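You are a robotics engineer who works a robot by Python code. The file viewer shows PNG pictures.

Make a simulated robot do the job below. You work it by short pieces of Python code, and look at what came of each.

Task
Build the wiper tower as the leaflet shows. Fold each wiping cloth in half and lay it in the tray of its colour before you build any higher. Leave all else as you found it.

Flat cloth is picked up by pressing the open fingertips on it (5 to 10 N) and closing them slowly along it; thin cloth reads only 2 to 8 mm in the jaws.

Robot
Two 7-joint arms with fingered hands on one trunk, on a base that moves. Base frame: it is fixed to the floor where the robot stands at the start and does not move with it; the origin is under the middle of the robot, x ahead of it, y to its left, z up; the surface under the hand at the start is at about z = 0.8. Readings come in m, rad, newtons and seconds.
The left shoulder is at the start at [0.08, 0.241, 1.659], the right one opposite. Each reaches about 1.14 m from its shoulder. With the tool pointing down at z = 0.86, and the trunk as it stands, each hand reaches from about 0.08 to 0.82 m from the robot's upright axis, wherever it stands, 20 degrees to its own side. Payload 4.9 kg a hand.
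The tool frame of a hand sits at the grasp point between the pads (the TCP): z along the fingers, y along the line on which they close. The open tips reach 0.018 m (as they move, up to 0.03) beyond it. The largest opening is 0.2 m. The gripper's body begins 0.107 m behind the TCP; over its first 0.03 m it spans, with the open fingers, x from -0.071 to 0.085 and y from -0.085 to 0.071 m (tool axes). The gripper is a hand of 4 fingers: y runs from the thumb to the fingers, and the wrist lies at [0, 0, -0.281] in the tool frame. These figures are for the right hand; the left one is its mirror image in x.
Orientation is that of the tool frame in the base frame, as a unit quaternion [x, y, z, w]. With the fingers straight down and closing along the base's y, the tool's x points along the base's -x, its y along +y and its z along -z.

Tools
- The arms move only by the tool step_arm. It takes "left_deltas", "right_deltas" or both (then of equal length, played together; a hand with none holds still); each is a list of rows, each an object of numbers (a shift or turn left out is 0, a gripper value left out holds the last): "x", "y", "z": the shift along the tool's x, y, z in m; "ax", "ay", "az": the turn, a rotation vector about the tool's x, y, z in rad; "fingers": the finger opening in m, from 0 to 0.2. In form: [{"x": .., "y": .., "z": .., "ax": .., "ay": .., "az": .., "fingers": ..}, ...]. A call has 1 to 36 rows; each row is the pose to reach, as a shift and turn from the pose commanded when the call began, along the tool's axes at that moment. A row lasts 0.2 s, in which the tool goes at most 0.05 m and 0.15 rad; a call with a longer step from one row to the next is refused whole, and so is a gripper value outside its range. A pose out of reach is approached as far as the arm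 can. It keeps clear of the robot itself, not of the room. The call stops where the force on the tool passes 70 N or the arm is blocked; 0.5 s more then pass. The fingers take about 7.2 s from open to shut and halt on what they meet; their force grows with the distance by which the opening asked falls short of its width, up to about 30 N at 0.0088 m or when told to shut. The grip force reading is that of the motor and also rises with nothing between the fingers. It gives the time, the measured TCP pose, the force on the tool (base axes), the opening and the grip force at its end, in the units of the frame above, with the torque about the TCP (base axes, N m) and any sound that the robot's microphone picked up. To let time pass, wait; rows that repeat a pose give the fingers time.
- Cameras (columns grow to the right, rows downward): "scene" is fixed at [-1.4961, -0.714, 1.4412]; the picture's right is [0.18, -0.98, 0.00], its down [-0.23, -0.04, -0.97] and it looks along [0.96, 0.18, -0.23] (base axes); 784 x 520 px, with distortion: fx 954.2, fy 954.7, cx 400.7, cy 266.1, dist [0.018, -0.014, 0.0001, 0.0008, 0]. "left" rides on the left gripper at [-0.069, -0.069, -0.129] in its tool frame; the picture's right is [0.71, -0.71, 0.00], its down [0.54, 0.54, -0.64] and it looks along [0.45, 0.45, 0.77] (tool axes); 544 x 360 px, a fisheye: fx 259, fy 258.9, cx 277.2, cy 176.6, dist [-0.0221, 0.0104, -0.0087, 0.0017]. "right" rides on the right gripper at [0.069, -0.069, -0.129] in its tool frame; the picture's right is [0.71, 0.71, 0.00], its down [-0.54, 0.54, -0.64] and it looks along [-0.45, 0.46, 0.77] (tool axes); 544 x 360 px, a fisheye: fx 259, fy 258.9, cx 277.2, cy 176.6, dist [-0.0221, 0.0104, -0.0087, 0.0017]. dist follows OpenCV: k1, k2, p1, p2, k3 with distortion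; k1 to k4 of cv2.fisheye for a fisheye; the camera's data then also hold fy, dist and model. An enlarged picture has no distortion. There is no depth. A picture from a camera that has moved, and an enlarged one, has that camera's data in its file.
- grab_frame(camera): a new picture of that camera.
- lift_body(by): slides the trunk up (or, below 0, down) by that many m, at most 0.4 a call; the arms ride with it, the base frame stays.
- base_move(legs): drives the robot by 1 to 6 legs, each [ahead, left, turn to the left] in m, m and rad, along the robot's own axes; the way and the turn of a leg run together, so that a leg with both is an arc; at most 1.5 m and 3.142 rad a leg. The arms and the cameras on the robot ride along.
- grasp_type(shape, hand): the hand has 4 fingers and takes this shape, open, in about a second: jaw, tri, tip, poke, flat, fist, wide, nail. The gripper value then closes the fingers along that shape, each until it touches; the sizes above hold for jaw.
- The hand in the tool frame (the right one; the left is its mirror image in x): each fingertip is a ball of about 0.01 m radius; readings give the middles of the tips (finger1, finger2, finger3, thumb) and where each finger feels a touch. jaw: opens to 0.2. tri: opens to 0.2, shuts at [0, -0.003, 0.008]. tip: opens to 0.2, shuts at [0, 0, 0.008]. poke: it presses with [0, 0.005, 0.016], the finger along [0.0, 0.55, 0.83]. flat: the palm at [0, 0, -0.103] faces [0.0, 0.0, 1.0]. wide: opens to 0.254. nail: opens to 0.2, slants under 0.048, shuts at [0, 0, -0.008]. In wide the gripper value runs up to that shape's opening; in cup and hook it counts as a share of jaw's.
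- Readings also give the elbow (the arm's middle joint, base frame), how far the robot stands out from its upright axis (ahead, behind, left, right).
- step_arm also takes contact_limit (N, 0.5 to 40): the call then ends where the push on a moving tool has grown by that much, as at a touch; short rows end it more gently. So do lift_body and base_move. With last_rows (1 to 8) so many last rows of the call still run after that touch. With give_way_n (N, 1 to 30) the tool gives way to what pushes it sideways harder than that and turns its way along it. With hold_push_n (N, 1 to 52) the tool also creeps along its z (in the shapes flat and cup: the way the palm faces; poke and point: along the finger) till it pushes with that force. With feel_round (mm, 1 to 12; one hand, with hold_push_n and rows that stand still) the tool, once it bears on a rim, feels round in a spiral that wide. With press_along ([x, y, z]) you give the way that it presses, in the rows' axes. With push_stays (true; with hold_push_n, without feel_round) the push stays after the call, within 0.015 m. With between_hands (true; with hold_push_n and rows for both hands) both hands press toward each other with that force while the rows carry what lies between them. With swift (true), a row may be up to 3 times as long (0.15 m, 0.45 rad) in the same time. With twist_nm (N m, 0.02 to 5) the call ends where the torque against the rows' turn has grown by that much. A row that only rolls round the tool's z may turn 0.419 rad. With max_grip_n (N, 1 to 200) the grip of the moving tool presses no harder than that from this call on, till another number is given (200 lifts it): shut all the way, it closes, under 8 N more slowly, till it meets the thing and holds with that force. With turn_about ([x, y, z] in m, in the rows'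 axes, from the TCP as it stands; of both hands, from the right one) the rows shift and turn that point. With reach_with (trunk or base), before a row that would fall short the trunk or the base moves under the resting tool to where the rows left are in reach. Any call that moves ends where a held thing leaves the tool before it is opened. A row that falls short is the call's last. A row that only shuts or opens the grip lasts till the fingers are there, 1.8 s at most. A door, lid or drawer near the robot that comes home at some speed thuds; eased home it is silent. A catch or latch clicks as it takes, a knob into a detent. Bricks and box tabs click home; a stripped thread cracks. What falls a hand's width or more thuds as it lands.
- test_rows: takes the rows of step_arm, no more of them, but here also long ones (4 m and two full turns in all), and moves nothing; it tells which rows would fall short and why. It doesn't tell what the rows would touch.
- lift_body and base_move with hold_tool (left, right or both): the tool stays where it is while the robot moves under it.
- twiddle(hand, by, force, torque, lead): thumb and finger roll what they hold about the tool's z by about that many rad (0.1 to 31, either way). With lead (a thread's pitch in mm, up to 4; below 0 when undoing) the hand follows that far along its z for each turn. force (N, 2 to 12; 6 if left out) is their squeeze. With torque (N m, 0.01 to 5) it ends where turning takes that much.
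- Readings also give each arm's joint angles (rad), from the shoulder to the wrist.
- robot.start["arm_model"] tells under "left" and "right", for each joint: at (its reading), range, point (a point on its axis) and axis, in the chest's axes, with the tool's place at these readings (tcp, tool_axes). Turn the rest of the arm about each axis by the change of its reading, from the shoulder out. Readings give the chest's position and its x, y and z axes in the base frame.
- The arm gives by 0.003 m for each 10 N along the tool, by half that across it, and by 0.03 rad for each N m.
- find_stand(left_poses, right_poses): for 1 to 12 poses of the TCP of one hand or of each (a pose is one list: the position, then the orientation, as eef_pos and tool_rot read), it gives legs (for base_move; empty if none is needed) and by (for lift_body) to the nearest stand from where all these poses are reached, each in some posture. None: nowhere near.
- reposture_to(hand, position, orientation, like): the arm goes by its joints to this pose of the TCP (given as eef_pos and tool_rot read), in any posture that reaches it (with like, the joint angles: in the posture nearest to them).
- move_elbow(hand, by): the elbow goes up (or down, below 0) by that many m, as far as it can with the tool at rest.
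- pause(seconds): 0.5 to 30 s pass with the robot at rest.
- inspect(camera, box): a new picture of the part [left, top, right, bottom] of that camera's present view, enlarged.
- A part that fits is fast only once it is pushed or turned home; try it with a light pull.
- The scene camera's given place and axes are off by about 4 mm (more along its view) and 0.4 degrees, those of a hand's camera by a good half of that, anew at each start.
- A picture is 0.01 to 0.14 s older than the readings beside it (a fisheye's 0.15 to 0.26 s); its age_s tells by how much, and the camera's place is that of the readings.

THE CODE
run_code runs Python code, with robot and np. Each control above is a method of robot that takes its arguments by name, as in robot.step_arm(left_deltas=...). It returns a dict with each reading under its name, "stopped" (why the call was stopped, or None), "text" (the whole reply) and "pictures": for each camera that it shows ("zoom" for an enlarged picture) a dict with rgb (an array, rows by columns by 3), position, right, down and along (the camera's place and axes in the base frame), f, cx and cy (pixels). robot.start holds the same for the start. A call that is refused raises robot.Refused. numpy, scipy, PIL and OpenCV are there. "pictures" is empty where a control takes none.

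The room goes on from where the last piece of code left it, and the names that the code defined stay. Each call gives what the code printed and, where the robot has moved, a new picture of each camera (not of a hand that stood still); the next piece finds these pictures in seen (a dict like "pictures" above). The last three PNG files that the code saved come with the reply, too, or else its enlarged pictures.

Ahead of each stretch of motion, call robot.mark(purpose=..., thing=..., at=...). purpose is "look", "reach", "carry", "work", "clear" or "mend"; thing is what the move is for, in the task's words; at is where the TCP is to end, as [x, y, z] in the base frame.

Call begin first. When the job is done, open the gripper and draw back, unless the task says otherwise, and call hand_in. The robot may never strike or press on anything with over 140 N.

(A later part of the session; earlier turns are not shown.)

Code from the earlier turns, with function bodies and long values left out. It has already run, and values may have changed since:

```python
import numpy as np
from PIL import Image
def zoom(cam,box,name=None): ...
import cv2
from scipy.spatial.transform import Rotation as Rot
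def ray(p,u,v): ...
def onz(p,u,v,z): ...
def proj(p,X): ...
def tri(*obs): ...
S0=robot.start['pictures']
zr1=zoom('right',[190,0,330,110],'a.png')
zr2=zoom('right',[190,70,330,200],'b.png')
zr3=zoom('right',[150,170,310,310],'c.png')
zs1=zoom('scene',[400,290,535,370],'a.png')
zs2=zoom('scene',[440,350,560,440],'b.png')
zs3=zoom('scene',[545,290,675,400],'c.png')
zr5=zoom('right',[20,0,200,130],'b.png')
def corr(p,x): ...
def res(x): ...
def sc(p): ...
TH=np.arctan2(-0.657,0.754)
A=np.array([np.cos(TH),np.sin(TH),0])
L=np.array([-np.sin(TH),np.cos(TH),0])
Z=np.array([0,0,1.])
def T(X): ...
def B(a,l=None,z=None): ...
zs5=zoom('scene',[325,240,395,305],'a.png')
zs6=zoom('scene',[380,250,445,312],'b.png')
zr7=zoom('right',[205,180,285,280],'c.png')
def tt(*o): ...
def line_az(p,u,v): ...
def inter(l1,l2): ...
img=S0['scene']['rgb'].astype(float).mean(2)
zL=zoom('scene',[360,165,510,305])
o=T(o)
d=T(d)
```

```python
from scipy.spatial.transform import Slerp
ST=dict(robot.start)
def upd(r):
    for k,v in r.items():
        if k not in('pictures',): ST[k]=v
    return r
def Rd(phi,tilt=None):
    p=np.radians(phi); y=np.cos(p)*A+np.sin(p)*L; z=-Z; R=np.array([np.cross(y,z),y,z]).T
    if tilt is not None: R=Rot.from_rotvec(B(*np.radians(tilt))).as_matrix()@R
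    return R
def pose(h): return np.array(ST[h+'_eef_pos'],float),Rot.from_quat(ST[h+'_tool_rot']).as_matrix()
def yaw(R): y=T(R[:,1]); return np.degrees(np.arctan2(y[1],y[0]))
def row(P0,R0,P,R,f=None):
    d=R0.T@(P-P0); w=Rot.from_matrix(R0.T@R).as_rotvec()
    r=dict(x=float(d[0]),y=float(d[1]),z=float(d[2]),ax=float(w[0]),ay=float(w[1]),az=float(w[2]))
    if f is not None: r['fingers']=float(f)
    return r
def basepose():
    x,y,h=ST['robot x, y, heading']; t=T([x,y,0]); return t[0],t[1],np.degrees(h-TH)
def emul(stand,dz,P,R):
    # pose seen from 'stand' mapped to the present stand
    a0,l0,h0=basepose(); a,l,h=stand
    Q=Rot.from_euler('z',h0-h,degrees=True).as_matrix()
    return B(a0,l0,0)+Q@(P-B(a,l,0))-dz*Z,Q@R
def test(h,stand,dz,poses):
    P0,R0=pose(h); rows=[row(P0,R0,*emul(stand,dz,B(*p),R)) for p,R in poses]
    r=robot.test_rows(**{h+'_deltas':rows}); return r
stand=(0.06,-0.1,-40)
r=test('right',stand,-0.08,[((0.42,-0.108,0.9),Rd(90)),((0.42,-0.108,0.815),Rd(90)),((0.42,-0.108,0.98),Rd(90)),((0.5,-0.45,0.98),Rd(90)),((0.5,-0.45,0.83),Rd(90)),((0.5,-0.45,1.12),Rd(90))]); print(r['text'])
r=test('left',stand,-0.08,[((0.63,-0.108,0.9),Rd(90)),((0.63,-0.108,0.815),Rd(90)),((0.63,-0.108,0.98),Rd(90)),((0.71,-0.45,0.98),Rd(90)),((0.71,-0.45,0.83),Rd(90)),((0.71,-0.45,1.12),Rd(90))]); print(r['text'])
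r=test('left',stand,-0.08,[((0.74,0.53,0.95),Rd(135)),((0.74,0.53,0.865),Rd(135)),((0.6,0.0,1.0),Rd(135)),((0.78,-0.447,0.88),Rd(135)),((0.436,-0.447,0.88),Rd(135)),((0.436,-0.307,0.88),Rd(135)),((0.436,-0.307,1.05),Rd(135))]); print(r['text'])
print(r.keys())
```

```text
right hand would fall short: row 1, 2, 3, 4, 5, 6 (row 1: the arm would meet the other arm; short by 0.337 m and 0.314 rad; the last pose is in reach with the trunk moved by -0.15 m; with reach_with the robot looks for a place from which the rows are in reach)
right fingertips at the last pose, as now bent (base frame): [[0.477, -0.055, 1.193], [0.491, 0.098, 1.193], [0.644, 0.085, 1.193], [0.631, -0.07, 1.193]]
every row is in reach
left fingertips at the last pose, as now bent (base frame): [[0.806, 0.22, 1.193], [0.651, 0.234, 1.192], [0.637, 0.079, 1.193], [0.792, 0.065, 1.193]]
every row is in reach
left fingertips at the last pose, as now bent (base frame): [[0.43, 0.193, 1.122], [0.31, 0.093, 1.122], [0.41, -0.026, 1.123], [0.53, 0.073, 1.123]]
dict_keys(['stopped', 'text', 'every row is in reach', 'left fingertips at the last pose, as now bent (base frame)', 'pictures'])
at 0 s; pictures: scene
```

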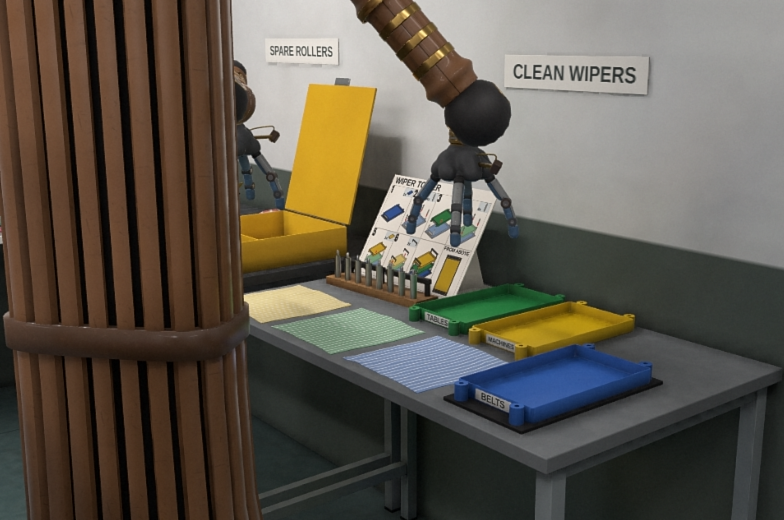

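```python
def test2(stand,dz,lp,rp,f=0.04):
    kw={}
    for h,poses in(('left',lp),('right',rp)):
        P0,R0=pose(h); kw[h+'_deltas']=[row(P0,R0,*emul(stand,dz,B(*p),R),f) for p,R in poses]
    r=robot.test_rows(**kw); return '\n'.join(l for l in r['text'].split('\n') if 'fingertips' not in l)
for stand in [(0.06,-0.1,-40),(0.05,0.0,-40),(0.05,0.0,-30),(0.05,-0.05,-25),(0.0,0.0,-30)]:
  for dz in (0,-0.08):
    for ph in (90,70,110):
        lp=[((0.66,-0.05,0.98),Rd(ph)),((0.63,-0.108,0.815),Rd(ph)),((0.63,-0.108,0.98),Rd(ph)),((0.71,-0.45,0.98),Rd(ph)),((0.71,-0.45,0.83),Rd(ph)),((0.71,-0.45,1.12),Rd(ph))]
        rp=[((0.40,-0.2,0.98),Rd(ph)),((0.42,-0.108,0.815),Rd(ph)),((0.42,-0.108,0.98),Rd(ph)),((0.5,-0.45,0.98),Rd(ph)),((0.5,-0.45,0.83),Rd(ph)),((0.5,-0.45,1.12),Rd(ph))]
        print(stand,dz,ph,test2(stand,dz,lp,rp)[:330])
```

```text
(0.06, -0.1, -40) 0 90 right hand would fall short: row 1 (row 1: the arm would meet the other arm; short by 0.026 m and 0.035 rad; the last pose is in reach with the trunk moved by -0.25 m; with reach_with the robot looks for a place from which the rows are in reach)
(0.06, -0.1, -40) 0 70 every row is in reach
(0.06, -0.1, -40) 0 110 every row is in reach
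(0.06, -0.1, -40) -0.08 90 every row is in reach
(0.06, -0.1, -40) -0.08 70 every row is in reach
(0.06, -0.1, -40) -0.08 110 every row is in reach
(0.05, 0.0, -40) 0 90 left hand would fall short: row 5, 6 (row 5: the arm is stretched; short by 0.085 m and 0.0 rad; another posture of the arm reaches the last pose; with reach_with the robot looks for a place from which the rows are in reach)
(0.05, 0.0, -40) 0 70 left hand would fall short: row 5, 6 (row 5: the arm is stretched; short by 0.085 m and 0.0 rad; another posture of the arm reaches the last pose; with reach_with the robot looks for a place from which the rows are in reach)
(0.05, 0.0, -40) 0 110 left hand would fall short: row 5, 6 (row 5: the arm is stretched; short by 0.084 m and 0.0 rad; another posture of the arm reaches the last pose; with reach_with the robot looks for a place from which the rows are in reach)
(0.05, 0.0, -40) -0.08 90 left hand would fall short: row 5 (row 5: the arm is stretched; short by 0.005 m and 0.0 rad; another posture of the arm reaches the last pose; with reach_with the robot looks for a place from which the rows are in reach)
(0.05, 0.0, -40) -0.08 70 left hand would fall short: row 5 (row 5: the arm is stretched; short by 0.005 m and 0.0 rad; another posture of the arm reaches the last pose; with reach_with the robot looks for a place from which the rows are in reach)
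(0.05, 0.0, -40) -0.08 110 left hand would fall short: row 5 (row 5: the arm is stretched; short by 0.005 m and 0.0 rad; another posture of the arm reaches the last pose; with reach_with the robot looks for a place from which the rows are in reach)
(0.05, 0.0, -30) 0 90 left hand would fall short: row 4, 5, 6 (row 4: the arm is stretched; short by 0.008 m and 0.0 rad; another posture of the arm reaches the last pose; with reach_with the robot looks for a place from which the rows are in reach)
(0.05, 0.0, -30) 0 70 left hand would fall short: row 4, 5, 6 (row 4: the arm is stretched; short by 0.009 m and 0.0 rad; another posture of the arm reaches the last pose; with reach_with the robot looks for a place from which the rows are in reach)
(0.05, 0.0, -30) 0 110 left hand would fall short: row 4, 5, 6 (row 4: the arm is stretched; short by 0.008 m and 0.0 rad; another posture of the arm reaches the last pose; with reach_with the robot looks for a place from which the rows are in reach)
(0.05, 0.0, -30) -0.08 90 left hand would fall short: row 5, 6 (row 5: the arm is stretched; short by 0.084 m and 0.0 rad; another posture of the arm reaches the last pose; with reach_with the robot looks for a place from which the rows are in reach)
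(0.05, 0.0, -30) -0.08 70 left hand would fall short: row 5, 6 (row 5: the arm is stretched; short by 0.084 m and 0.0 rad; another posture of the arm reaches the last pose; with reach_with the robot looks for a place from which the rows are in reach)
(0.05, 0.0, -30) -0.08 110 left hand would fall short: row 5, 6 (row 5: the arm is stretched; short by 0.083 m and 0.0 rad; another posture of the arm reaches the last pose; with reach_with the robot looks for a place from which the rows are in reach)
right hand would fall short: row 1 (row 1: the arm would meet the other arm; short by 0.042 m and 0.07 ra
(0.05, -0.05, -25) 0 90 left hand would fall short: row 5, 6 (row 5: the arm is stretched; short by 0.131 m and 0.0 rad; another posture of the arm reaches the last pose; with reach_with the robot looks for a place from which the rows are in reach)
(0.05, -0.05, -25) 0 70 left hand would fall short: row 5, 6 (row 5: the arm is stretched; short by 0.132 m and 0.0 rad; another posture of the arm reaches the last pose; with reach_with the robot looks for a place from which the rows are in reach)
(0.05, -0.05, -25) 0 110 left hand would fall short: row 5, 6 (row 5: the arm is stretched; short by 0.131 m and 0.0 rad; another posture of the arm reaches the last pose; with reach_with the robot looks for a place from which the rows are in reach)
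(0.05, -0.05, -25) -0.08 90 left hand would fall short: row 5 (row 5: the arm is stretched; short by 0.052 m and 0.0 rad; another posture of the arm reaches the last pose; with reach_with the robot looks for a place from which the rows are in reach)
right hand would fall short: row 1 (row 1: the arm would meet the other arm; short by 0.042 m and 0.035 rad;
(0.05, -0.05, -25) -0.08 70 left hand would fall short: row 5 (row 5: the arm is stretched; short by 0.05 m and 0.0 rad; another posture of the arm reaches the last pose; with reach_with the robot looks for a place from which the rows are in reach)
right hand would fall short: row 1, 6 (row 1: the arm would meet the other arm; short by 0.039 m and 0.0 rad;
(0.05, -0.05, -25) -0.08 110 left hand would fall short: row 5 (row 5: the arm is stretched; short by 0.05 m and 0.0 rad; another posture of the arm reaches the last pose; with reach_with the robot looks for a place from which the rows are in reach)
(0.0, 0.0, -30) 0 90 left hand would fall short: row 4, 5, 6 (row 4: the arm is stretched; short by 0.044 m and 0.0 rad; another posture of the arm reaches the last pose; with reach_with the robot looks for a place from which the rows are in reach)
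(0.0, 0.0, -30) 0 70 left hand would fall short: row 4, 5, 6 (row 4: the arm is stretched; short by 0.044 m and 0.0 rad; another posture of the arm reaches the last pose; with reach_with the robot looks for a place from which the rows are in reach)
(0.0, 0.0, -30) 0 110 left hand would fall short: row 4, 5, 6 (row 4: the arm is stretched; short by 0.044 m and 0.0 rad; another posture of the arm reaches the last pose; with reach_with the robot looks for a place from which the rows are in reach)
(0.0, 0.0, -30) -0.08 90 left hand would fall short: row 4, 5, 6 (row 4: the arm is stretched; short by 0.003 m and 0.0 rad; another posture of the arm reaches the last pose; with reach_with the robot looks for a place from which the rows are in reach)
(0.0, 0.0, -30) -0.08 70 left hand would fall short: row 4, 5, 6 (row 4: the arm is stretched; short by 0.003 m and 0.0 rad; another posture of the arm reaches the last pose; with reach_with the robot looks for a place from which the rows are in reach)
right hand would fall short: row 1 (row 1: the arm would meet the other arm; short by 0.047 m and 0.01
(0.0, 0.0, -30) -0.08 110 left hand would fall short: row 5, 6 (row 5: the arm is stretched; short by 0.151 m and 0.0 rad; another posture of the arm reaches the last pose; with reach_with the robot looks for a place from which the rows are in reach)
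at 0 s; pictures: scene
```

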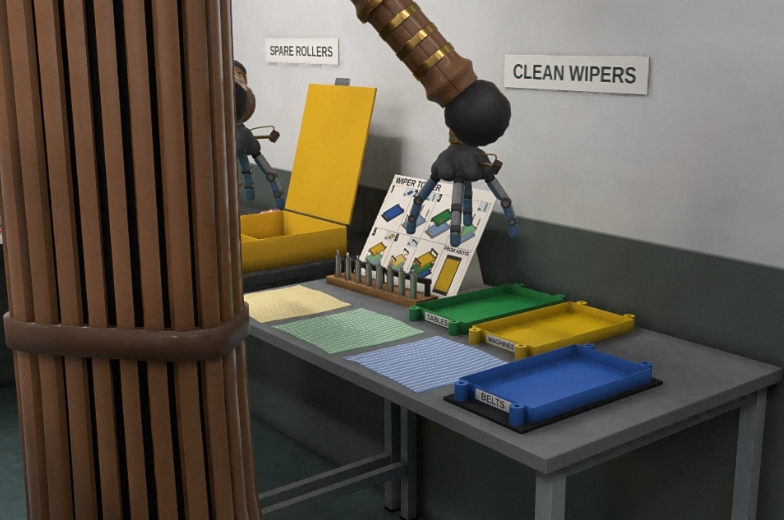

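```python
def leg_to(a,l,h):
    x,y,hd=ST['robot x, y, heading']; P=B(a,l,0)[:2]-np.array([x,y]); th=np.radians(h)+TH-hd
    d=np.array([[np.cos(hd),np.sin(hd)],[-np.sin(hd),np.cos(hd)]])@P
    if abs(th)>1e-4:
        V=np.array([[np.sin(th),-(1-np.cos(th))],[1-np.cos(th),np.sin(th)]])/th; d=np.linalg.solve(V,d)
    return [float(d[0]),float(d[1]),float(th)]
def show(hs=('left','right')):
    print('t',ST['clock'],'stopped:',ST.get('stopped'),'base',np.round(basepose(),3))
    for h in hs:
        P,R=pose(h); print(h,T(P),'yaw %.1f'%yaw(R),'z',T(R[:,2]),'F',T(ST[h+'_wrist_force']).round(1),'Tq',T(ST[h+'_torque']).round(2),'gap',ST[h+'_finger_gap'],'grip',ST[h+'_grasp_force'])
print([T(onz(S0['left'],u,v,0)) for u,v in [(270,203),(380,205),(530,90)]])
lg=leg_to(0.06,-0.1,-40); print(lg)
robot.mark(purpose='reach',thing='blue wiping cloth',at=B(0.63,-0.108,0.81).tolist())
r=upd(robot.base_move(legs=[lg])); print(r['text']); show()
```

```text
[array([-0.7452,  0.5645,  0.    ]), array([-0.8353, -0.2163,  0.    ]), array([ 0.149 , -1.3197,  0.    ])]
[0.06383605539916277, -0.1089882381773342, -1.413892283751583]
clock: 4.2
left_eef_pos: [0.1469, -0.6784, 1.0766]
left_tool_rot: [0.646, 0.763, 0.001, 0.0]
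left_wrist_force: [-1.0, 0.6, 0.4]
left_torque: [-0.34, -0.12, 0.13]
left_finger_gap: 0.1999
left_grasp_force: 0.1
left_shape: jaw
left_fingertips: [[-0.11, -0.0005, 0.0085], [-0.0002, 0.1102, 0.009], [0.1094, 0.0, 0.0076], [0.0004, -0.1098, 0.0078]]
left_joint angles: [-1.36, 0.756, 1.595, 1.78, -0.764, -1.705, 1.196]
left_elbow: [-0.038, -0.306, 1.333]
right_eef_pos: [-0.4042, -0.6742, 1.0476]
right_tool_rot: [0.646, 0.763, 0.001, 0.0]
right_wrist_force: [0.7, 0.4, -1.1]
right_torque: [-0.18, -0.01, 0.13]
right_finger_gap: 0.1999
right_grasp_force: 0.1
right_shape: jaw
right_fingertips: [[0.1088, 0.0002, 0.0079], [0.0, 0.1087, 0.0079], [-0.1098, -0.0001, 0.008], [-0.0001, -0.1105, 0.0089]]
right_joint angles: [1.719, 0.745, -1.798, 1.901, 0.724, -1.663, -1.332]
right_elbow: [-0.54, -0.279, 1.323]
trunk travel left (down, up): [-0.676, 0.164]
robot x, y, heading: [-0.019, -0.1147, -1.404]
stands out: [0.7, 0.3, 0.34, 0.63]
chest position: [-0.0238, -0.1205, 1.6584]
chest axes: [[0.1649, -0.9863, -0.0029], [0.9863, 0.1649, 0.0029], [-0.0024, -0.0033, 1.0]]
t 4.2 stopped: None base [  0.061  -0.099 -39.376]
left [ 0.5564 -0.415   1.0766] yaw 50.6 z [-0.     0.002 -1.   ] F [-1.1 -0.2  0.4] Tq [-0.18 -0.31  0.13] gap 0.1999 grip 0.1
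right [ 0.1382 -0.7738  1.0476] yaw 50.6 z [-0.     0.002 -1.   ] F [ 0.3  0.8 -1.1] Tq [-0.13 -0.13  0.13] gap 0.1999 grip 0.1
at 4 s; pictures: scene, right, left
```

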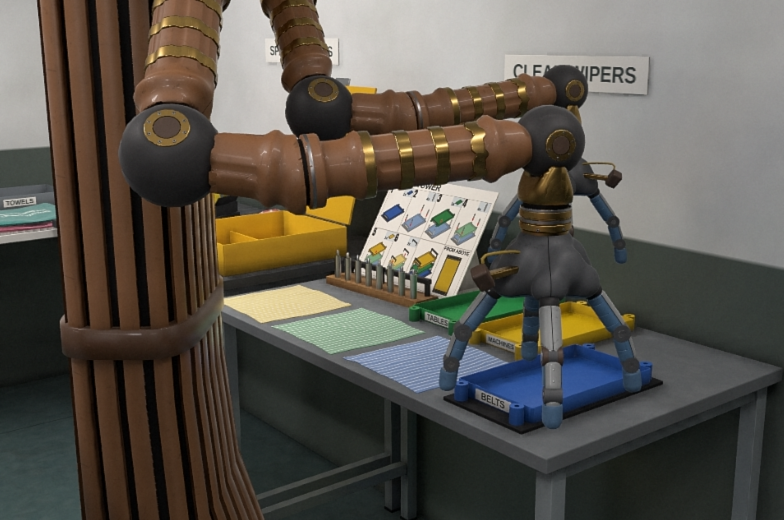

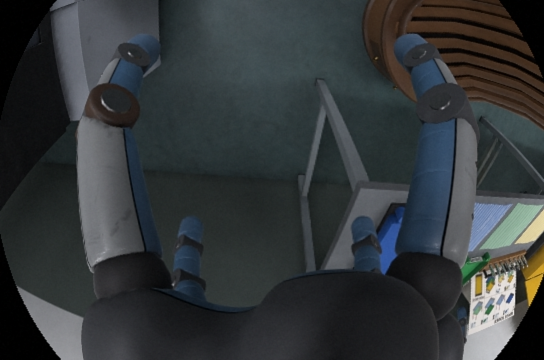

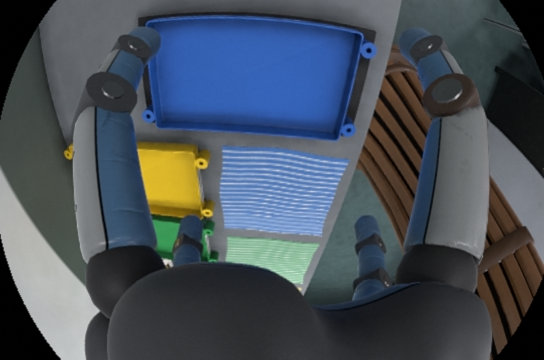

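```python
za=zoom('left',[325,25,395,150],'a.png')
zb=zoom('left',[195,130,365,250],'b.png')
zL2=zoom('scene',[360,180,500,300],'c.png')
zc=zoom('left',[125,90,185,140])
Image.fromarray(np.hstack([za['rgb'],zc['rgb']])).save('a.png')
```

```text
at 4 s; pictures: b.png, c.png, a.png
```

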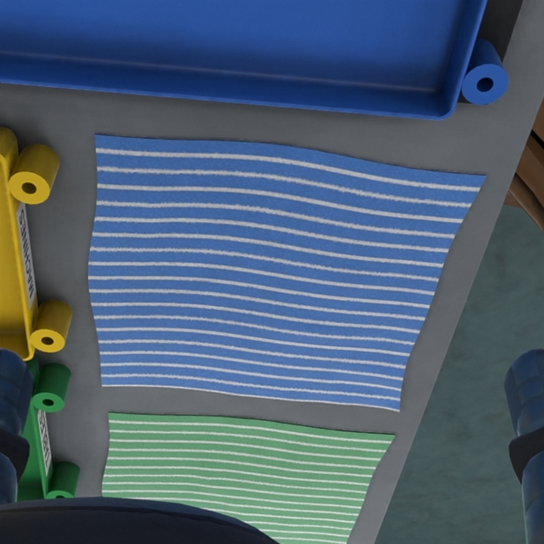

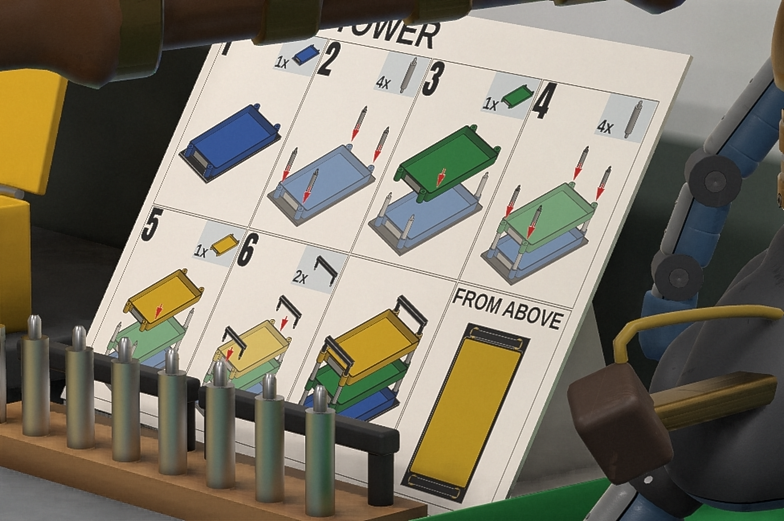

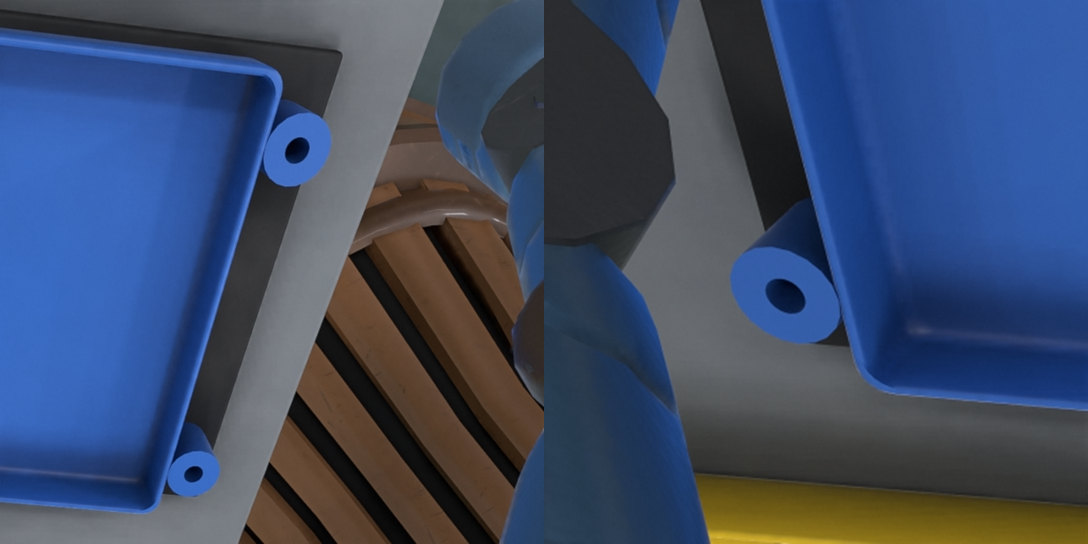

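```python
print('bNR',tt((za,297,150),(sc(zs2),488.5,323.5)))
print('bNL',tt((za,194,474),(sc(zs2),168,191)))
print('bFL',tt((zc,785-544,296),(sc(zs3),292,262)))
print('yNL',tt((zb,49,341),(zr1,319,266)))
print('gNR',tt((zb,49,402),(zr1,321.5,453)))
print('yNR',tt((zb,29.5,188),(sc(zs1),703,350)))
for n,(u,v) in dict(FR=(95,134),FL=(102,386),NL=(400,411),NR=(487,175),Fmid=(89,275),Nmid=(428,310),Rmid=(285,146),Lmid=(250,393)).items(): print(n,T(onz(zb,u,v,0.801)))
print('tri FL',tt((zb,102,386),(zr1,402,450)))
print('tray NR',T(onz(za,283,62,0.837)),'tray NL',T(onz(za,155,515,0.837)),T(onz(zc,866-544,390,0.837)))
```

```text
bNR (array([ 0.4276, -0.4556,  0.8374]), np.float64(0.0001))
bNL (array([ 0.4274, -0.3165,  0.8376]), np.float64(0.0001))
bFL (array([ 0.7683, -0.3175,  0.8388]), np.float64(0.0003))
yNL (array([ 0.6836, -0.0684,  0.823 ]), np.float64(0.0018))
gNR (array([0.6893, 0.0055, 0.8229]), np.float64(0.0015))
yNR (array([ 0.6802, -0.2157,  0.8301]), np.float64(0.0002))
FR [ 0.6446 -0.2394  0.801 ]
FL [0.6495 0.0099 0.801 ]
NL [0.397  0.0191 0.801 ]
NR [ 0.3937 -0.2322  0.801 ]
Fmid [ 0.6541 -0.1171  0.801 ]
Nmid [ 0.4023 -0.1052  0.801 ]
Rmid [ 0.5262 -0.2419  0.801 ]
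Lmid [0.5268 0.0071 0.801 ]
tri FL (array([0.652 , 0.0177, 0.7945]), np.float64(0.0013))
tray NR [ 0.4424 -0.4821  0.837 ] tray NL [ 0.44   -0.2915  0.837 ] [ 0.7561 -0.2929  0.837 ]
at 4 s; pictures: none, as the robot has not moved
```

```python
OBS1=seen
r=upd(robot.grasp_type(shape='tip',hand='left'))
r=upd(robot.grasp_type(shape='tip',hand='right'))
r=upd(robot.lift_body(by=-0.08))
print(ST['left_fingertips'],ST['right_fingertips']); show()
```

```text
[[-0.146, 0.0, -0.0124], [-0.0002, 0.1102, 0.009], [0.1456, -0.0001, -0.0128], [0.0004, -0.1098, 0.0078]] [[0.1461, 0.0006, -0.013], [0.0, 0.1087, 0.0079], [-0.1458, 0.0, -0.0137], [-0.0001, -0.1105, 0.0089]]
t 7.6 stopped: None base [  0.061  -0.099 -39.376]
left [ 0.5564 -0.4147  0.9974] yaw 50.6 z [-0.     0.002 -1.   ] F [-0.9  0.7 -0.5] Tq [-0.27 -0.37  0.08] gap 0.1997 grip 0.1
right [ 0.1388 -0.774   0.9686] yaw 50.6 z [-0.     0.002 -1.   ] F [ 0.   0.6 -0.6] Tq [ 0.   -0.2   0.08] gap 0.1997 grip 0.1
at 8 s; pictures: scene, right, left
```

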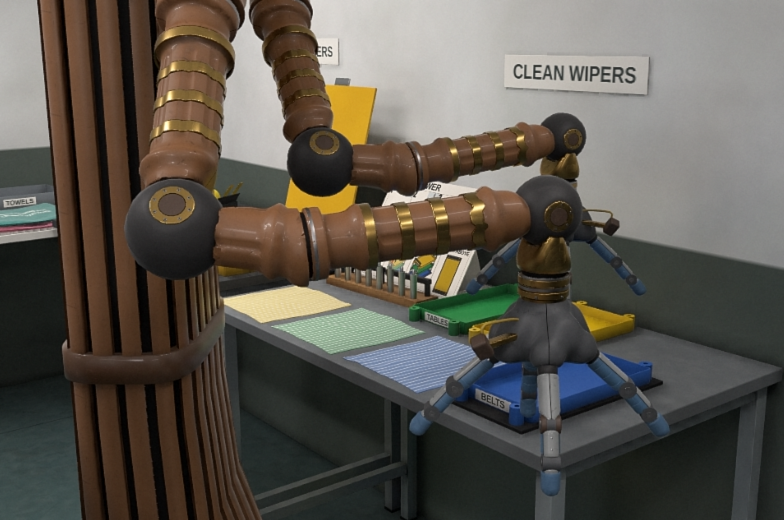

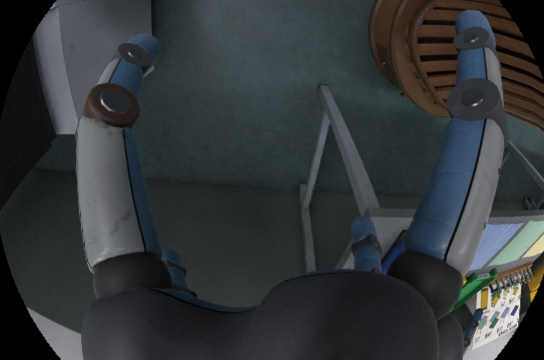

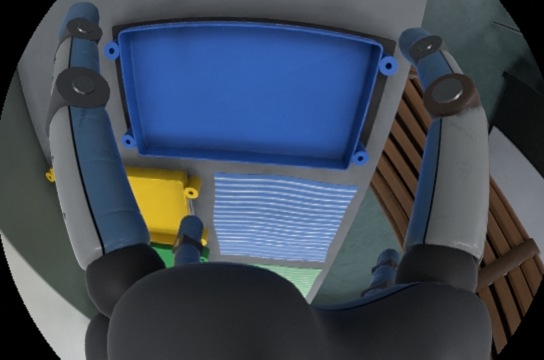

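```python
from scipy import ndimage as ndi
from scipy.optimize import minimize
def projv(p,X):
    X=np.array(X,float)-p['position']
    c=np.stack([X@p['right'],X@p['down'],X@p['along']],-1)
    f=p['f']; fy=p.get('fy',f); m=p.get('model')
    if m=='fisheye':
        r=np.hypot(c[...,0],c[...,1])+1e-12; th=np.arctan2(r,c[...,2]); k=p['dist']
        rd=th*(1+k[0]*th**2+k[1]*th**4+k[2]*th**6+k[3]*th**8); x,y=c[...,0]/r*rd,c[...,1]/r*rd
    else:
        x,y=c[...,0]/c[...,2],c[...,1]/c[...,2]
        if m=='radial':
            k=p['dist']; r2=x*x+y*y; s=1+k[0]*r2+k[1]*r2**2+k[4]*r2**3
            x,y=x*s+2*k[2]*x*y+k[3]*(r2+2*x*x), y*s+k[2]*(r2+2*y*y)+2*k[3]*x*y
    return np.stack([f*x+p['cx'],fy*y+p['cy']],-1)
MT=np.array([A,L,Z])   # table = MT@base
def ortho(p,c,half,n=400,grid=None):
    # up = +a, left = +l
    ha,hl=(half,half) if np.isscalar(half) else half
    na=n; nl=int(n*hl/ha)
    aa=c[0]+np.linspace(ha,-ha,na)[:,None]+np.zeros((1,nl)); ll=c[1]+np.linspace(hl,-hl,nl)[None,:]+np.zeros((na,1))
    X=np.stack([aa,ll,np.full_like(aa,c[2])],-1)@MT
    uv=projv(p,X).astype(np.float32)
    im=cv2.remap(np.ascontiguousarray(p['rgb']),uv[...,0],uv[...,1],cv2.INTER_CUBIC)
    if grid:
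        for g in np.arange(np.ceil((c[0]-ha)/grid),np.floor((c[0]+ha)/grid)+1)*grid:
            v=int(round((c[0]+ha-g)/(2*ha)*(na-1))); im[v,::4]=(255,0,0); cv2.putText(im,'%.3f'%g,(2,v-2),0,0.35,(255,255,255),1)
        for g in np.arange(np.ceil((c[1]-hl)/grid),np.floor((c[1]+hl)/grid)+1)*grid:
            u=int(round((c[1]+hl-g)/(2*hl)*(nl-1))); im[::4,u]=(255,0,0); cv2.putText(im,'%.3f'%g,(u+2,na-4),0,0.35,(255,255,255),1)
    return im
LAST={}
def cur(cam):
    return robot.grab_frame(camera=cam)['pictures'][cam]
def zoomat(cam,c,half,full=None,minpx=None):
    p=full if full is not None else cur(cam)
    if cam=='scene': p=sc(p)
    pts=np.array([[c[0]+i*half,c[1]+j*half,c[2]+k*half*0.5] for i in(-1,1) for j in(-1,1) for k in (-1,1)])@MT
    uv=projv(p,pts); lo=uv.min(0); hi=uv.max(0); H,W=p['rgb'].shape[:2]
    m=(lo+hi)/2; s=np.maximum((hi-lo)/2,minpx or (30 if cam!='scene' else 40))
    lo=np.maximum(m-s,0); hi=np.minimum(m+s,[W,H])
    return zoom(cam,[lo[0],lo[1],hi[0],hi[1]])
def fitcirc(p,c,radii,search=0.005,ang=None):
    # fit concentric circles on the plane z=c[2]; returns centre (table coords), score
    im=ndi.gaussian_filter(p['rgb'].astype(float),(1,1,0))
    t=np.linspace(0,2*np.pi,72,endpoint=False) if ang is None else np.radians(np.linspace(*ang,60))
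    U=np.stack([np.cos(t),np.sin(t),0*t],-1)
    def samp(X):
        uv=projv(p,X@MT); return np.stack([ndi.map_coordinates(im[...,k],[uv[...,1],uv[...,0]],order=1,mode='nearest') for k in range(3)],-1)
    def score(xy):
        C=np.array([xy[0],xy[1],c[2]]); s=0
        for r in radii:
            d=samp(C+U*(r+0.00035))-samp(C+U*(r-0.00035)); s+=np.mean(np.sqrt(np.linalg.norm(d,axis=-1)))
        return s
    g=np.arange(-search,search+1e-9,0.0006); best=max(((score((c[0]+i,c[1]+j)),c[0]+i,c[1]+j) for i in g for j in g))
    o=minimize(lambda x:-score(x),best[1:],method='Nelder-Mead',options=dict(xatol=1e-5,fatol=1e-3,initial_simplex=np.array(best[1:])+np.array([[0,0],[4e-4,0],[0,4e-4]])))
    return np.array([o.x[0],o.x[1],c[2]]),-o.fun
def drawc(im,c0,half,c,r,col=(255,0,0)):
    n=im.shape[0]; s=(n-1)/(2*half)
    cv2.circle(im,(int(round(((c0[1]+half-c[1])*s)*16)),int(round(((c0[0]+half-c[0])*s)*16))),int(r*s*16),col,1,cv2.LINE_AA,4)
ims=[];BS={};BOBS=[]
pl=cur('left')
for n,c in dict(NL=(0.428,-0.3165),NR=(0.428,-0.4556),FL=(0.769,-0.3175),FR=(0.769,-0.4565)).items():
    c=np.array([*c,0.8365]); z=zoomat('left',c,0.02,pl)
    X,s=fitcirc(z,c,[0.0043,0.012]); BS[n]=X; print(n,X,s)
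    BOBS.append((n,z,projv(z,B(X))))
    im=ortho(z,c,0.02,250); drawc(im,c,0.02,X,0.0043); drawc(im,c,0.02,X,0.012); ims.append(im)
Image.fromarray(np.hstack(ims)).save('a.png')
Image.fromarray(ortho(pl,(0.56,-0.22,0.801),(0.25,0.3),600,0.05)).save('b.png')
def tst(lp=None,rp=None,f=None):
    kw={}
    for h,poses in(('left',lp),('right',rp)):
        if poses is None: continue
        P0,R0=pose(h); kw[h+'_deltas']=[row(P0,R0,B(*p),R,f) for p,R in poses]
    r=robot.test_rows(**kw); return '\n'.join(l for l in r['text'].split('\n') if 'fingertips' not in l)
for ph in (70,75,78,82):
    lp=[((0.66,-0.2,0.95),Rd(ph)),((0.634,-0.116,0.87),Rd(ph)),((0.634,-0.116,0.815),Rd(ph)),((0.634,-0.116,0.98),Rd(ph)),((0.705,-0.45,0.98),Rd(ph)),((0.705,-0.45,0.85),Rd(ph))]
    rp=[((0.36,-0.35,0.95),Rd(ph)),((0.422,-0.11,0.87),Rd(ph)),((0.422,-0.11,0.815),Rd(ph)),((0.422,-0.11,0.98),Rd(ph)),((0.493,-0.45,0.98),Rd(ph)),((0.493,-0.45,0.85),Rd(ph))]
    print(ph,tst(lp,rp,0.05))
```

```text
NL [ 0.4277 -0.315   0.8365] 16.485135771275854
NR [ 0.4278 -0.4543  0.8365] 19.15111192174546
FL [ 0.7695 -0.3156  0.8365] 16.569616681309146
FR [ 0.769  -0.4547  0.8365] 16.569872647069957
70 every row is in reach
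75 right hand would fall short: row 2 (row 2: the arm would meet the other arm; short by 0.229 m and 0.0 rad; the last pose is in reach with the trunk moved by 0.2 m; with reach_with the robot looks for a place from which the rows are in reach)
78 right hand would fall short: row 2 (row 2: the arm would meet the other arm; short by 0.186 m and 0.0 rad; the last pose is in reach with the trunk moved by 0.2 m; with reach_with the robot looks for a place from which the rows are in reach)
82 every row is in reach
at 8 s; pictures: scene, a.png, b.png
```

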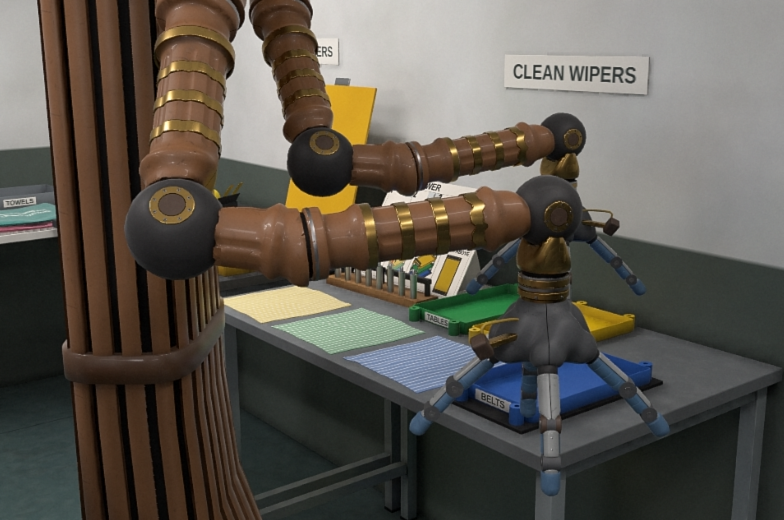

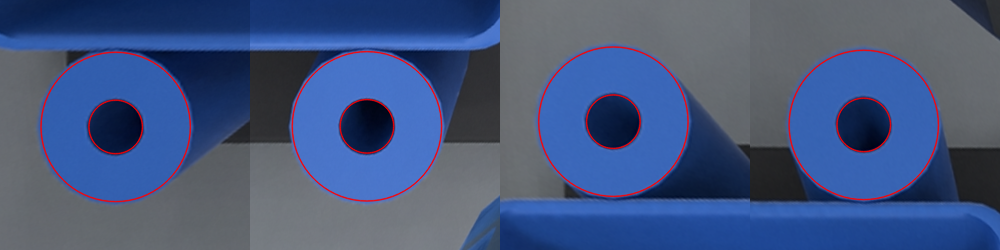

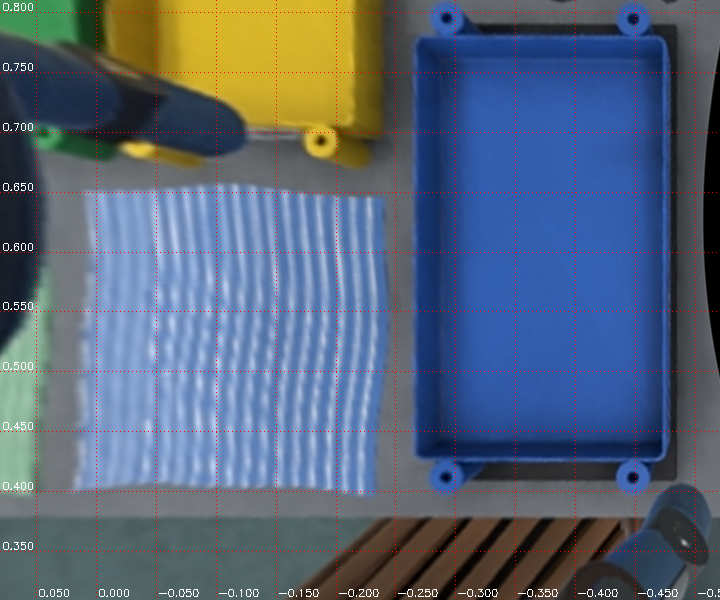

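```python
def smooth_path(P,Rs,n,rad=0.06,ease=True,dens=600):
    # polyline through P (with orientations Rs), corners rounded; n samples after the start
    P=np.array(P,float); rv=[np.zeros(3)]
    seg=[max(np.linalg.norm(P[i+1]-P[i]),0.3*Rot.from_matrix(Rs[i].T@Rs[i+1]).magnitude(),1e-6) for i in range(len(P)-1)]
    s=np.concatenate([[0],np.cumsum(seg)]); sl=Slerp(s,Rot.from_matrix(np.array(Rs)))
    t=np.arange(1,n+1)/n
    if ease:
        e=min(0.25,3.0/n); v=1/(1-e)
        t=np.where(t<e,v*t*t/(2*e),np.where(t>1-e,1-v*(1-t)**2/(2*e),v*(t-e/2)))
    out=[]
    for q in np.clip(t*s[-1],0,s[-1]):
        X=np.array([np.interp(q,s,P[:,k]) for k in range(3)])
        for i in range(1,len(P)-1):
            r=min(rad,seg[i-1]*0.5 if i>1 else seg[i-1]*0.6,seg[i]*0.5 if i<len(P)-2 else seg[i]*0.6)
            if abs(q-s[i])<r:
                u=(q-s[i]+r)/(2*r); p0=P[i]+(P[i-1]-P[i])*r/seg[i-1]; p2=P[i]+(P[i+1]-P[i])*r/seg[i]
                X=(1-u)**2*p0+2*u*(1-u)*P[i]+u*u*p2
        out.append((X,sl(q).as_matrix()))
    return out,s[-1]
CMD={}
def start_pose(h):
    P,R=pose(h)
    if h in CMD and np.linalg.norm(CMD[h][0]-P)<0.004 and Rot.from_matrix(CMD[h][1].T@R).magnitude()<0.03: return CMD[h]
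    return P,R
def plan(left=None,right=None,fl=None,fr=None,n=None,speed=0.036,rad=0.06,ease=True,tail=0):
    W={h:w for h,w in(('left',left),('right',right)) if w is not None}; F=dict(left=fl,right=fr); PP={}
    for h,w in W.items():
        P0,R0=start_pose(h); PP[h]=([P0]+[B(*p) for p,R in w],[R0]+[R for p,R in w])
    if n is None:
        Lm=max(smooth_path(*PP[h],2)[1] for h in W); n=int(min(36-tail,max(3,np.ceil(Lm/speed)+3)))
    kw={};end={}
    for h in W:
        path,_=smooth_path(*PP[h],n,rad,ease); path+=[path[-1]]*tail
        f=F[h]
        kw[h+'_deltas']=[row(PP[h][0][0],PP[h][1][0],X,R,(f(i,n) if callable(f) else f)) for i,(X,R) in enumerate(path)]
        end[h]=path[-1]
    return kw,end
def check(kw):
    r=robot.test_rows(**kw); return '\n'.join(l for l in r['text'].split('\n') if 'fingertips' not in l)
def run(kw,end=None,verbose=True,**opt):
    r=upd(robot.step_arm(**kw,**opt))
    for k in kw:
        h=k.split('_')[0]
        if end is not None and r['stopped'] is None and 'hold_push_n' not in opt and 'give_way_n' not in opt: CMD[h]=end[h]
        else: CMD.pop(h,None)
    known=('clock','left_','right_','trunk travel','robot x','stands out','chest ')
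    ex=[l for l in r['text'].split('\n') if not l.startswith(known) or 'touch' in l]
    if ex: print('\n'.join(ex))
    if verbose: show([k.split('_')[0] for k in kw])
    return r
def go(left=None,right=None,fl=None,fr=None,n=None,speed=0.036,rad=0.06,ease=True,tail=0,chk=True,**opt):
    kw,end=plan(left,right,fl,fr,n,speed,rad,ease,tail)
    if chk:
        c=check(kw)
        if 'every row is in reach' not in c: print('NOT RUN:',c); return None
    return run(kw,end,**opt)
def mark(p,t,at): robot.mark(purpose=p,thing=t,at=[float(x) for x in B(*at)])
PH=75
mark('reach','blue wiping cloth',(0.634,-0.116,0.81))
r=go(left=[((0.634,-0.116,0.95),Rd(PH)),((0.634,-0.116,0.865),Rd(PH))],right=[((0.40,-0.33,0.96),Rd(PH)),((0.424,-0.109,0.92),Rd(PH)),((0.424,-0.109,0.865),Rd(PH))],fl=0.05,fr=0.05,n=30)
print(ST['left_fingertips'],ST['right_fingertips'])
```

```text
left joints allow a turn about the tool's z of: [0.873, -2.793]
right joints allow a turn about the tool's z of: [3.665, -2.269]
t 16.5 stopped: None base [  0.061  -0.099 -39.376]
left [ 0.634  -0.1142  0.865 ] yaw 74.8 z [-0.0043  0.0011 -1.    ] F [ 0.1 -0.9 -0.2] Tq [ 0.14 -0.02  0.02] gap 0.0503 grip 0.0
right [ 0.4235 -0.1074  0.865 ] yaw 74.8 z [-0.0004  0.0019 -1.    ] F [ 0.5  0.3 -1. ] Tq [ 0.01 -0.01  0.11] gap 0.0494 grip 0.1
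[[-0.146, 0.0, -0.0124], [-0.0004, 0.0337, 0.0084], [0.1456, -0.0001, -0.0128], [0.0003, -0.0346, 0.0078]] [[0.1461, 0.0006, -0.013], [0.0003, 0.0352, 0.0075], [-0.1458, 0.0, -0.0137], [-0.0005, -0.0354, 0.0079]]
at 16 s; pictures: scene, right, left
```

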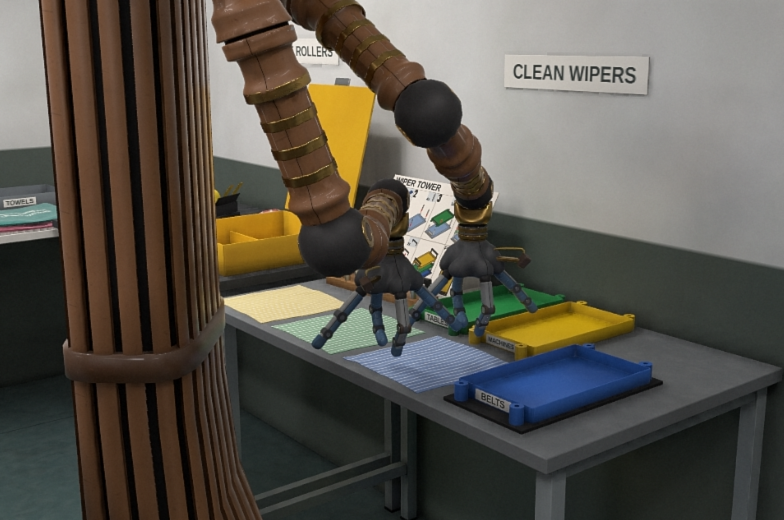

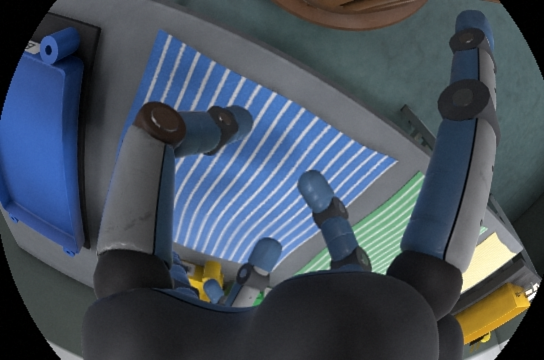

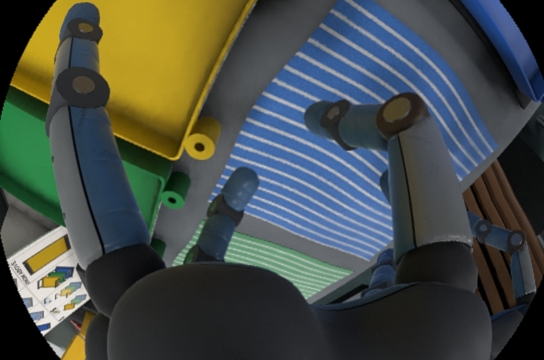

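```python
pl=cur('left');pr=cur('right')
def tips(h):
    P,R=pose(h); return [T(P+R@np.array(t)) for t in ST[h+'_fingertips']]
def overlay(p,c,half,n,grid=0.05,pts=()):
    im=ortho(p,c,half,n,grid); s=(n-1)/(2*half)
    for q in pts: cv2.circle(im,(int((c[1]+half-q[1])*s),int((c[0]+half-q[0])*s)),int(0.01*s),(255,255,0),1,cv2.LINE_AA)
    return im
c=(0.56,-0.11,0.801)
Image.fromarray(np.hstack([overlay(p,c,0.24,560,0.05,tips('left')+tips('right')) for p in(pl,pr)])).save('a.png')
for n,c in dict(yNL=(0.684,-0.069),gNR=(0.69,0.004)).items():
    c=np.array([*c,0.828]); z=zoomat('left',c,0.02,pl); X,s=fitcirc(z,c,[0.0044,0.0123]); print(n,X,s); BOBS.append((n,z,projv(z,B(X))))
c=BS['NL']; z=zoomat('right',c,0.02,pr); X,s=fitcirc(z,c,[0.0044,0.0123]); print(X,s); BOBS.append(('NL',z,projv(z,B(X))))
```

```text
yNL [ 0.6823 -0.0751  0.828 ] 22.244711579826387
gNR [0.6946 0.0022 0.828 ] 5.896068372560656
[ 0.431  -0.3103  0.8365] 16.564654493243083
at 16 s; pictures: a.png
```

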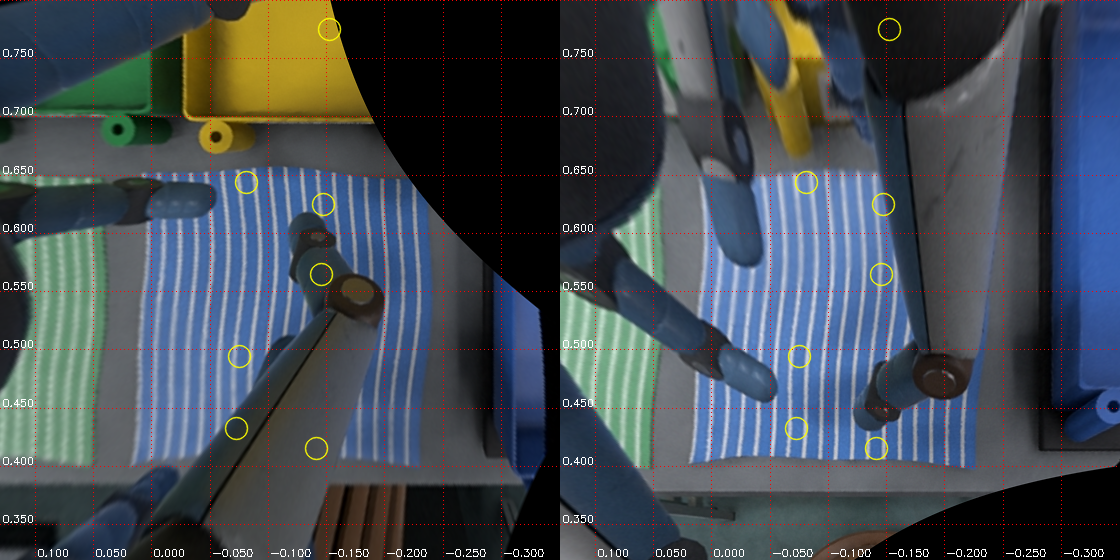

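```python
r=go(left=[((0.634,-0.117,0.824),Rd(PH))],right=[((0.429,-0.109,0.824),Rd(PH))],n=5)
mark('work','blue wiping cloth',(0.634,-0.117,0.818))
rows=[dict(fingers=0.05)]*5
r=run(dict(left_deltas=rows,right_deltas=rows),hold_push_n=7)
print(r['text'])
```

```text
left joints allow a turn about the tool's z of: [0.873, -2.793]
right joints allow a turn about the tool's z of: [3.665, -2.443]
t 17.9 stopped: None base [  0.061  -0.099 -39.376]
left [ 0.6348 -0.1156  0.824 ] yaw 74.8 z [-0.0043  0.0011 -1.    ] F [-0.8  0.6  1.4] Tq [-0.22 -0.18  0.1 ] gap 0.0503 grip 0.0
right [ 0.4283 -0.1072  0.8235] yaw 74.8 z [-0.0024  0.0015 -1.    ] F [ 0.5  0.4 -0.2] Tq [-0.12  0.05  0.04] gap 0.0494 grip 0.0
left joints allow a turn about the tool's z of: [0.873, -2.793]
right joints allow a turn about the tool's z of: [3.665, -2.443]
t 19.1 stopped: None base [  0.061  -0.099 -39.376]
left [ 0.6341 -0.1155  0.8196] yaw 74.8 z [-0.0004  0.0019 -1.    ] F [ 0.1 -0.6  9.2] Tq [ 0.15 -0.19  0.16] gap 0.0513 grip 0.1
right [ 0.428  -0.1071  0.8202] yaw 74.8 z [ 0.  0. -1.] F [ 0.3 -0.2  7.7] Tq [-0.01  0.09  0.  ] gap 0.0498 grip 0.1
clock: 19.1
left_eef_pos: [0.4022, -0.5037, 0.8196]
left_tool_rot: [0.472, 0.882, 0.001, 0.0]
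left_wrist_force: [-0.3, -0.5, 9.2]
left_mean force: [-0.22, 0.57, 2.51]
left_torque: [-0.01, -0.24, 0.16]
left_finger_gap: 0.0513
left_grasp_force: 0.1
left_shape: tip
left_fingertips: [[-0.146, 0.0, -0.0124], [-0.0006, 0.034, 0.0079], [0.1456, -0.0001, -0.0128], [0.0003, -0.0346, 0.0078]]
left_joint angles: [-0.812, 0.974, 2.279, 1.754, -0.77, -1.127, 0.635]
left_elbow: [0.043, -0.456, 1.305]
right_eef_pos: [0.2523, -0.3619, 0.8202]
right_tool_rot: [0.472, 0.882, 0.0, 0.0]
right_wrist_force: [0.1, -0.3, 7.7]
right_mean force: [0.11, -0.19, 4.58]
right_torque: [0.05, 0.08, 0.0]
right_finger_gap: 0.0498
right_grasp_force: 0.1
right_shape: tip
right_fingertips: [[0.1461, 0.0006, -0.013], [0.0003, 0.0352, 0.0075], [-0.1458, 0.0, -0.0137], [-0.0005, -0.0354, 0.0079]]
right_joint angles: [-0.157, 0.312, -1.306, 1.449, 0.3, -1.534, -0.553]
right_elbow: [-0.16, -0.361, 1.156]
left joints allow a turn about the tool's z of: [0.873, -2.793]
right joints allow a turn about the tool's z of: [3.665, -2.443]
trunk travel left (down, up): [-0.596, 0.244]
robot x, y, heading: [-0.019, -0.1147, -1.404]
stands out: [0.6, 0.3, 0.44, 0.33]
chest position: [-0.0188, -0.1188, 1.5784]
chest axes: [[0.1652, -0.9863, -0.0025], [0.9863, 0.1652, -0.0003], [0.0007, -0.0024, 1.0]]
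at 19 s; pictures: scene, right, left
```

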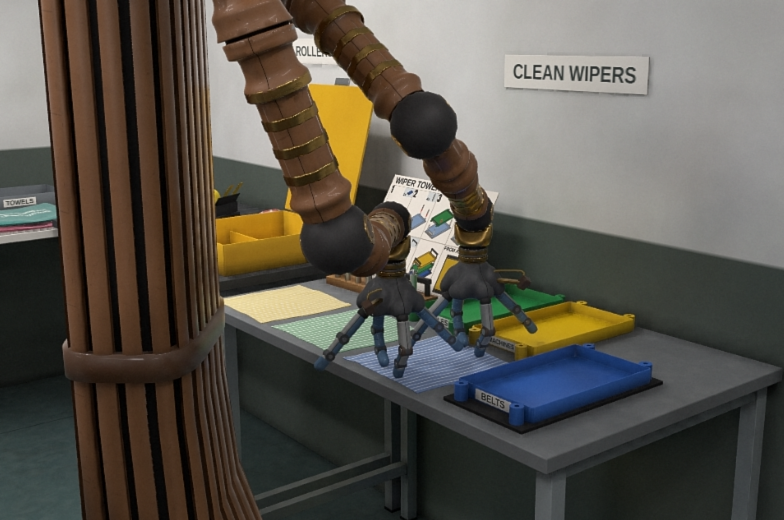

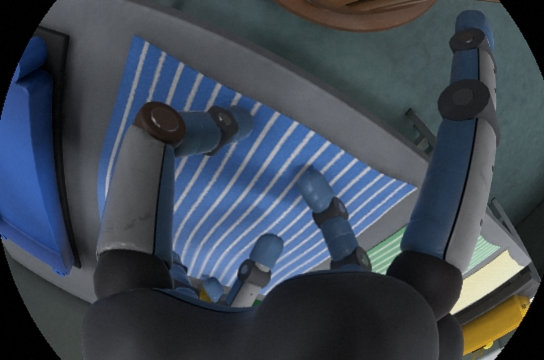

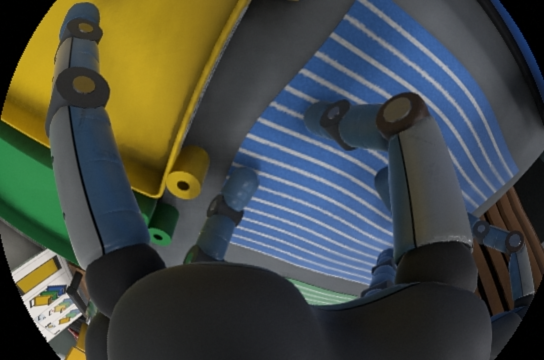

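```python
rows=[dict(fingers=float(f)) for f in list(np.linspace(0.046,0.0,12))+[0,0,0]]
r=run(dict(left_deltas=rows,right_deltas=rows),hold_push_n=7)
print(ST['left_fingertips'],ST['right_fingertips'])
zoom('scene',[330,300,530,410],'a.png')
```

```text
right_touch: [-, [-0.0022, 0.0288, 0.0192], -, -]
left joints allow a turn about the tool's z of: [0.873, -2.793]
right joints allow a turn about the tool's z of: [3.665, -2.443]
stopped in row 1 (right hand): the held thing left the tool; the commanded pose is now the measured one
t 20.2 stopped: stopped in row 1 (right hand): the held thing left the tool; the commanded pose is now the measured one base [  0.061  -0.099 -39.376]
left [ 0.6338 -0.115   0.8184] yaw 74.8 z [-0.0043  0.0011 -1.    ] F [-0.9  0.8  4.4] Tq [-0.05 -0.31  0.1 ] gap 0.0454 grip 0.0
right [ 0.4277 -0.1064  0.8189] yaw 74.8 z [-0.0004  0.0019 -1.    ] F [1.3 0.9 3.4] Tq [0.05 0.14 0.  ] gap 0.0441 grip 0.1
[[-0.1447, 0.0002, -0.0125], [0.0002, 0.0296, 0.0067], [0.1455, 0.0005, -0.0126], [-0.0003, -0.0297, 0.0076]] [[0.1448, 0.0002, -0.0131], [0.0002, 0.0318, 0.0084], [-0.1454, 0.0003, -0.0119], [0.0003, -0.0283, 0.0071]]
at 20 s; pictures: scene, right, left, a.png
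```

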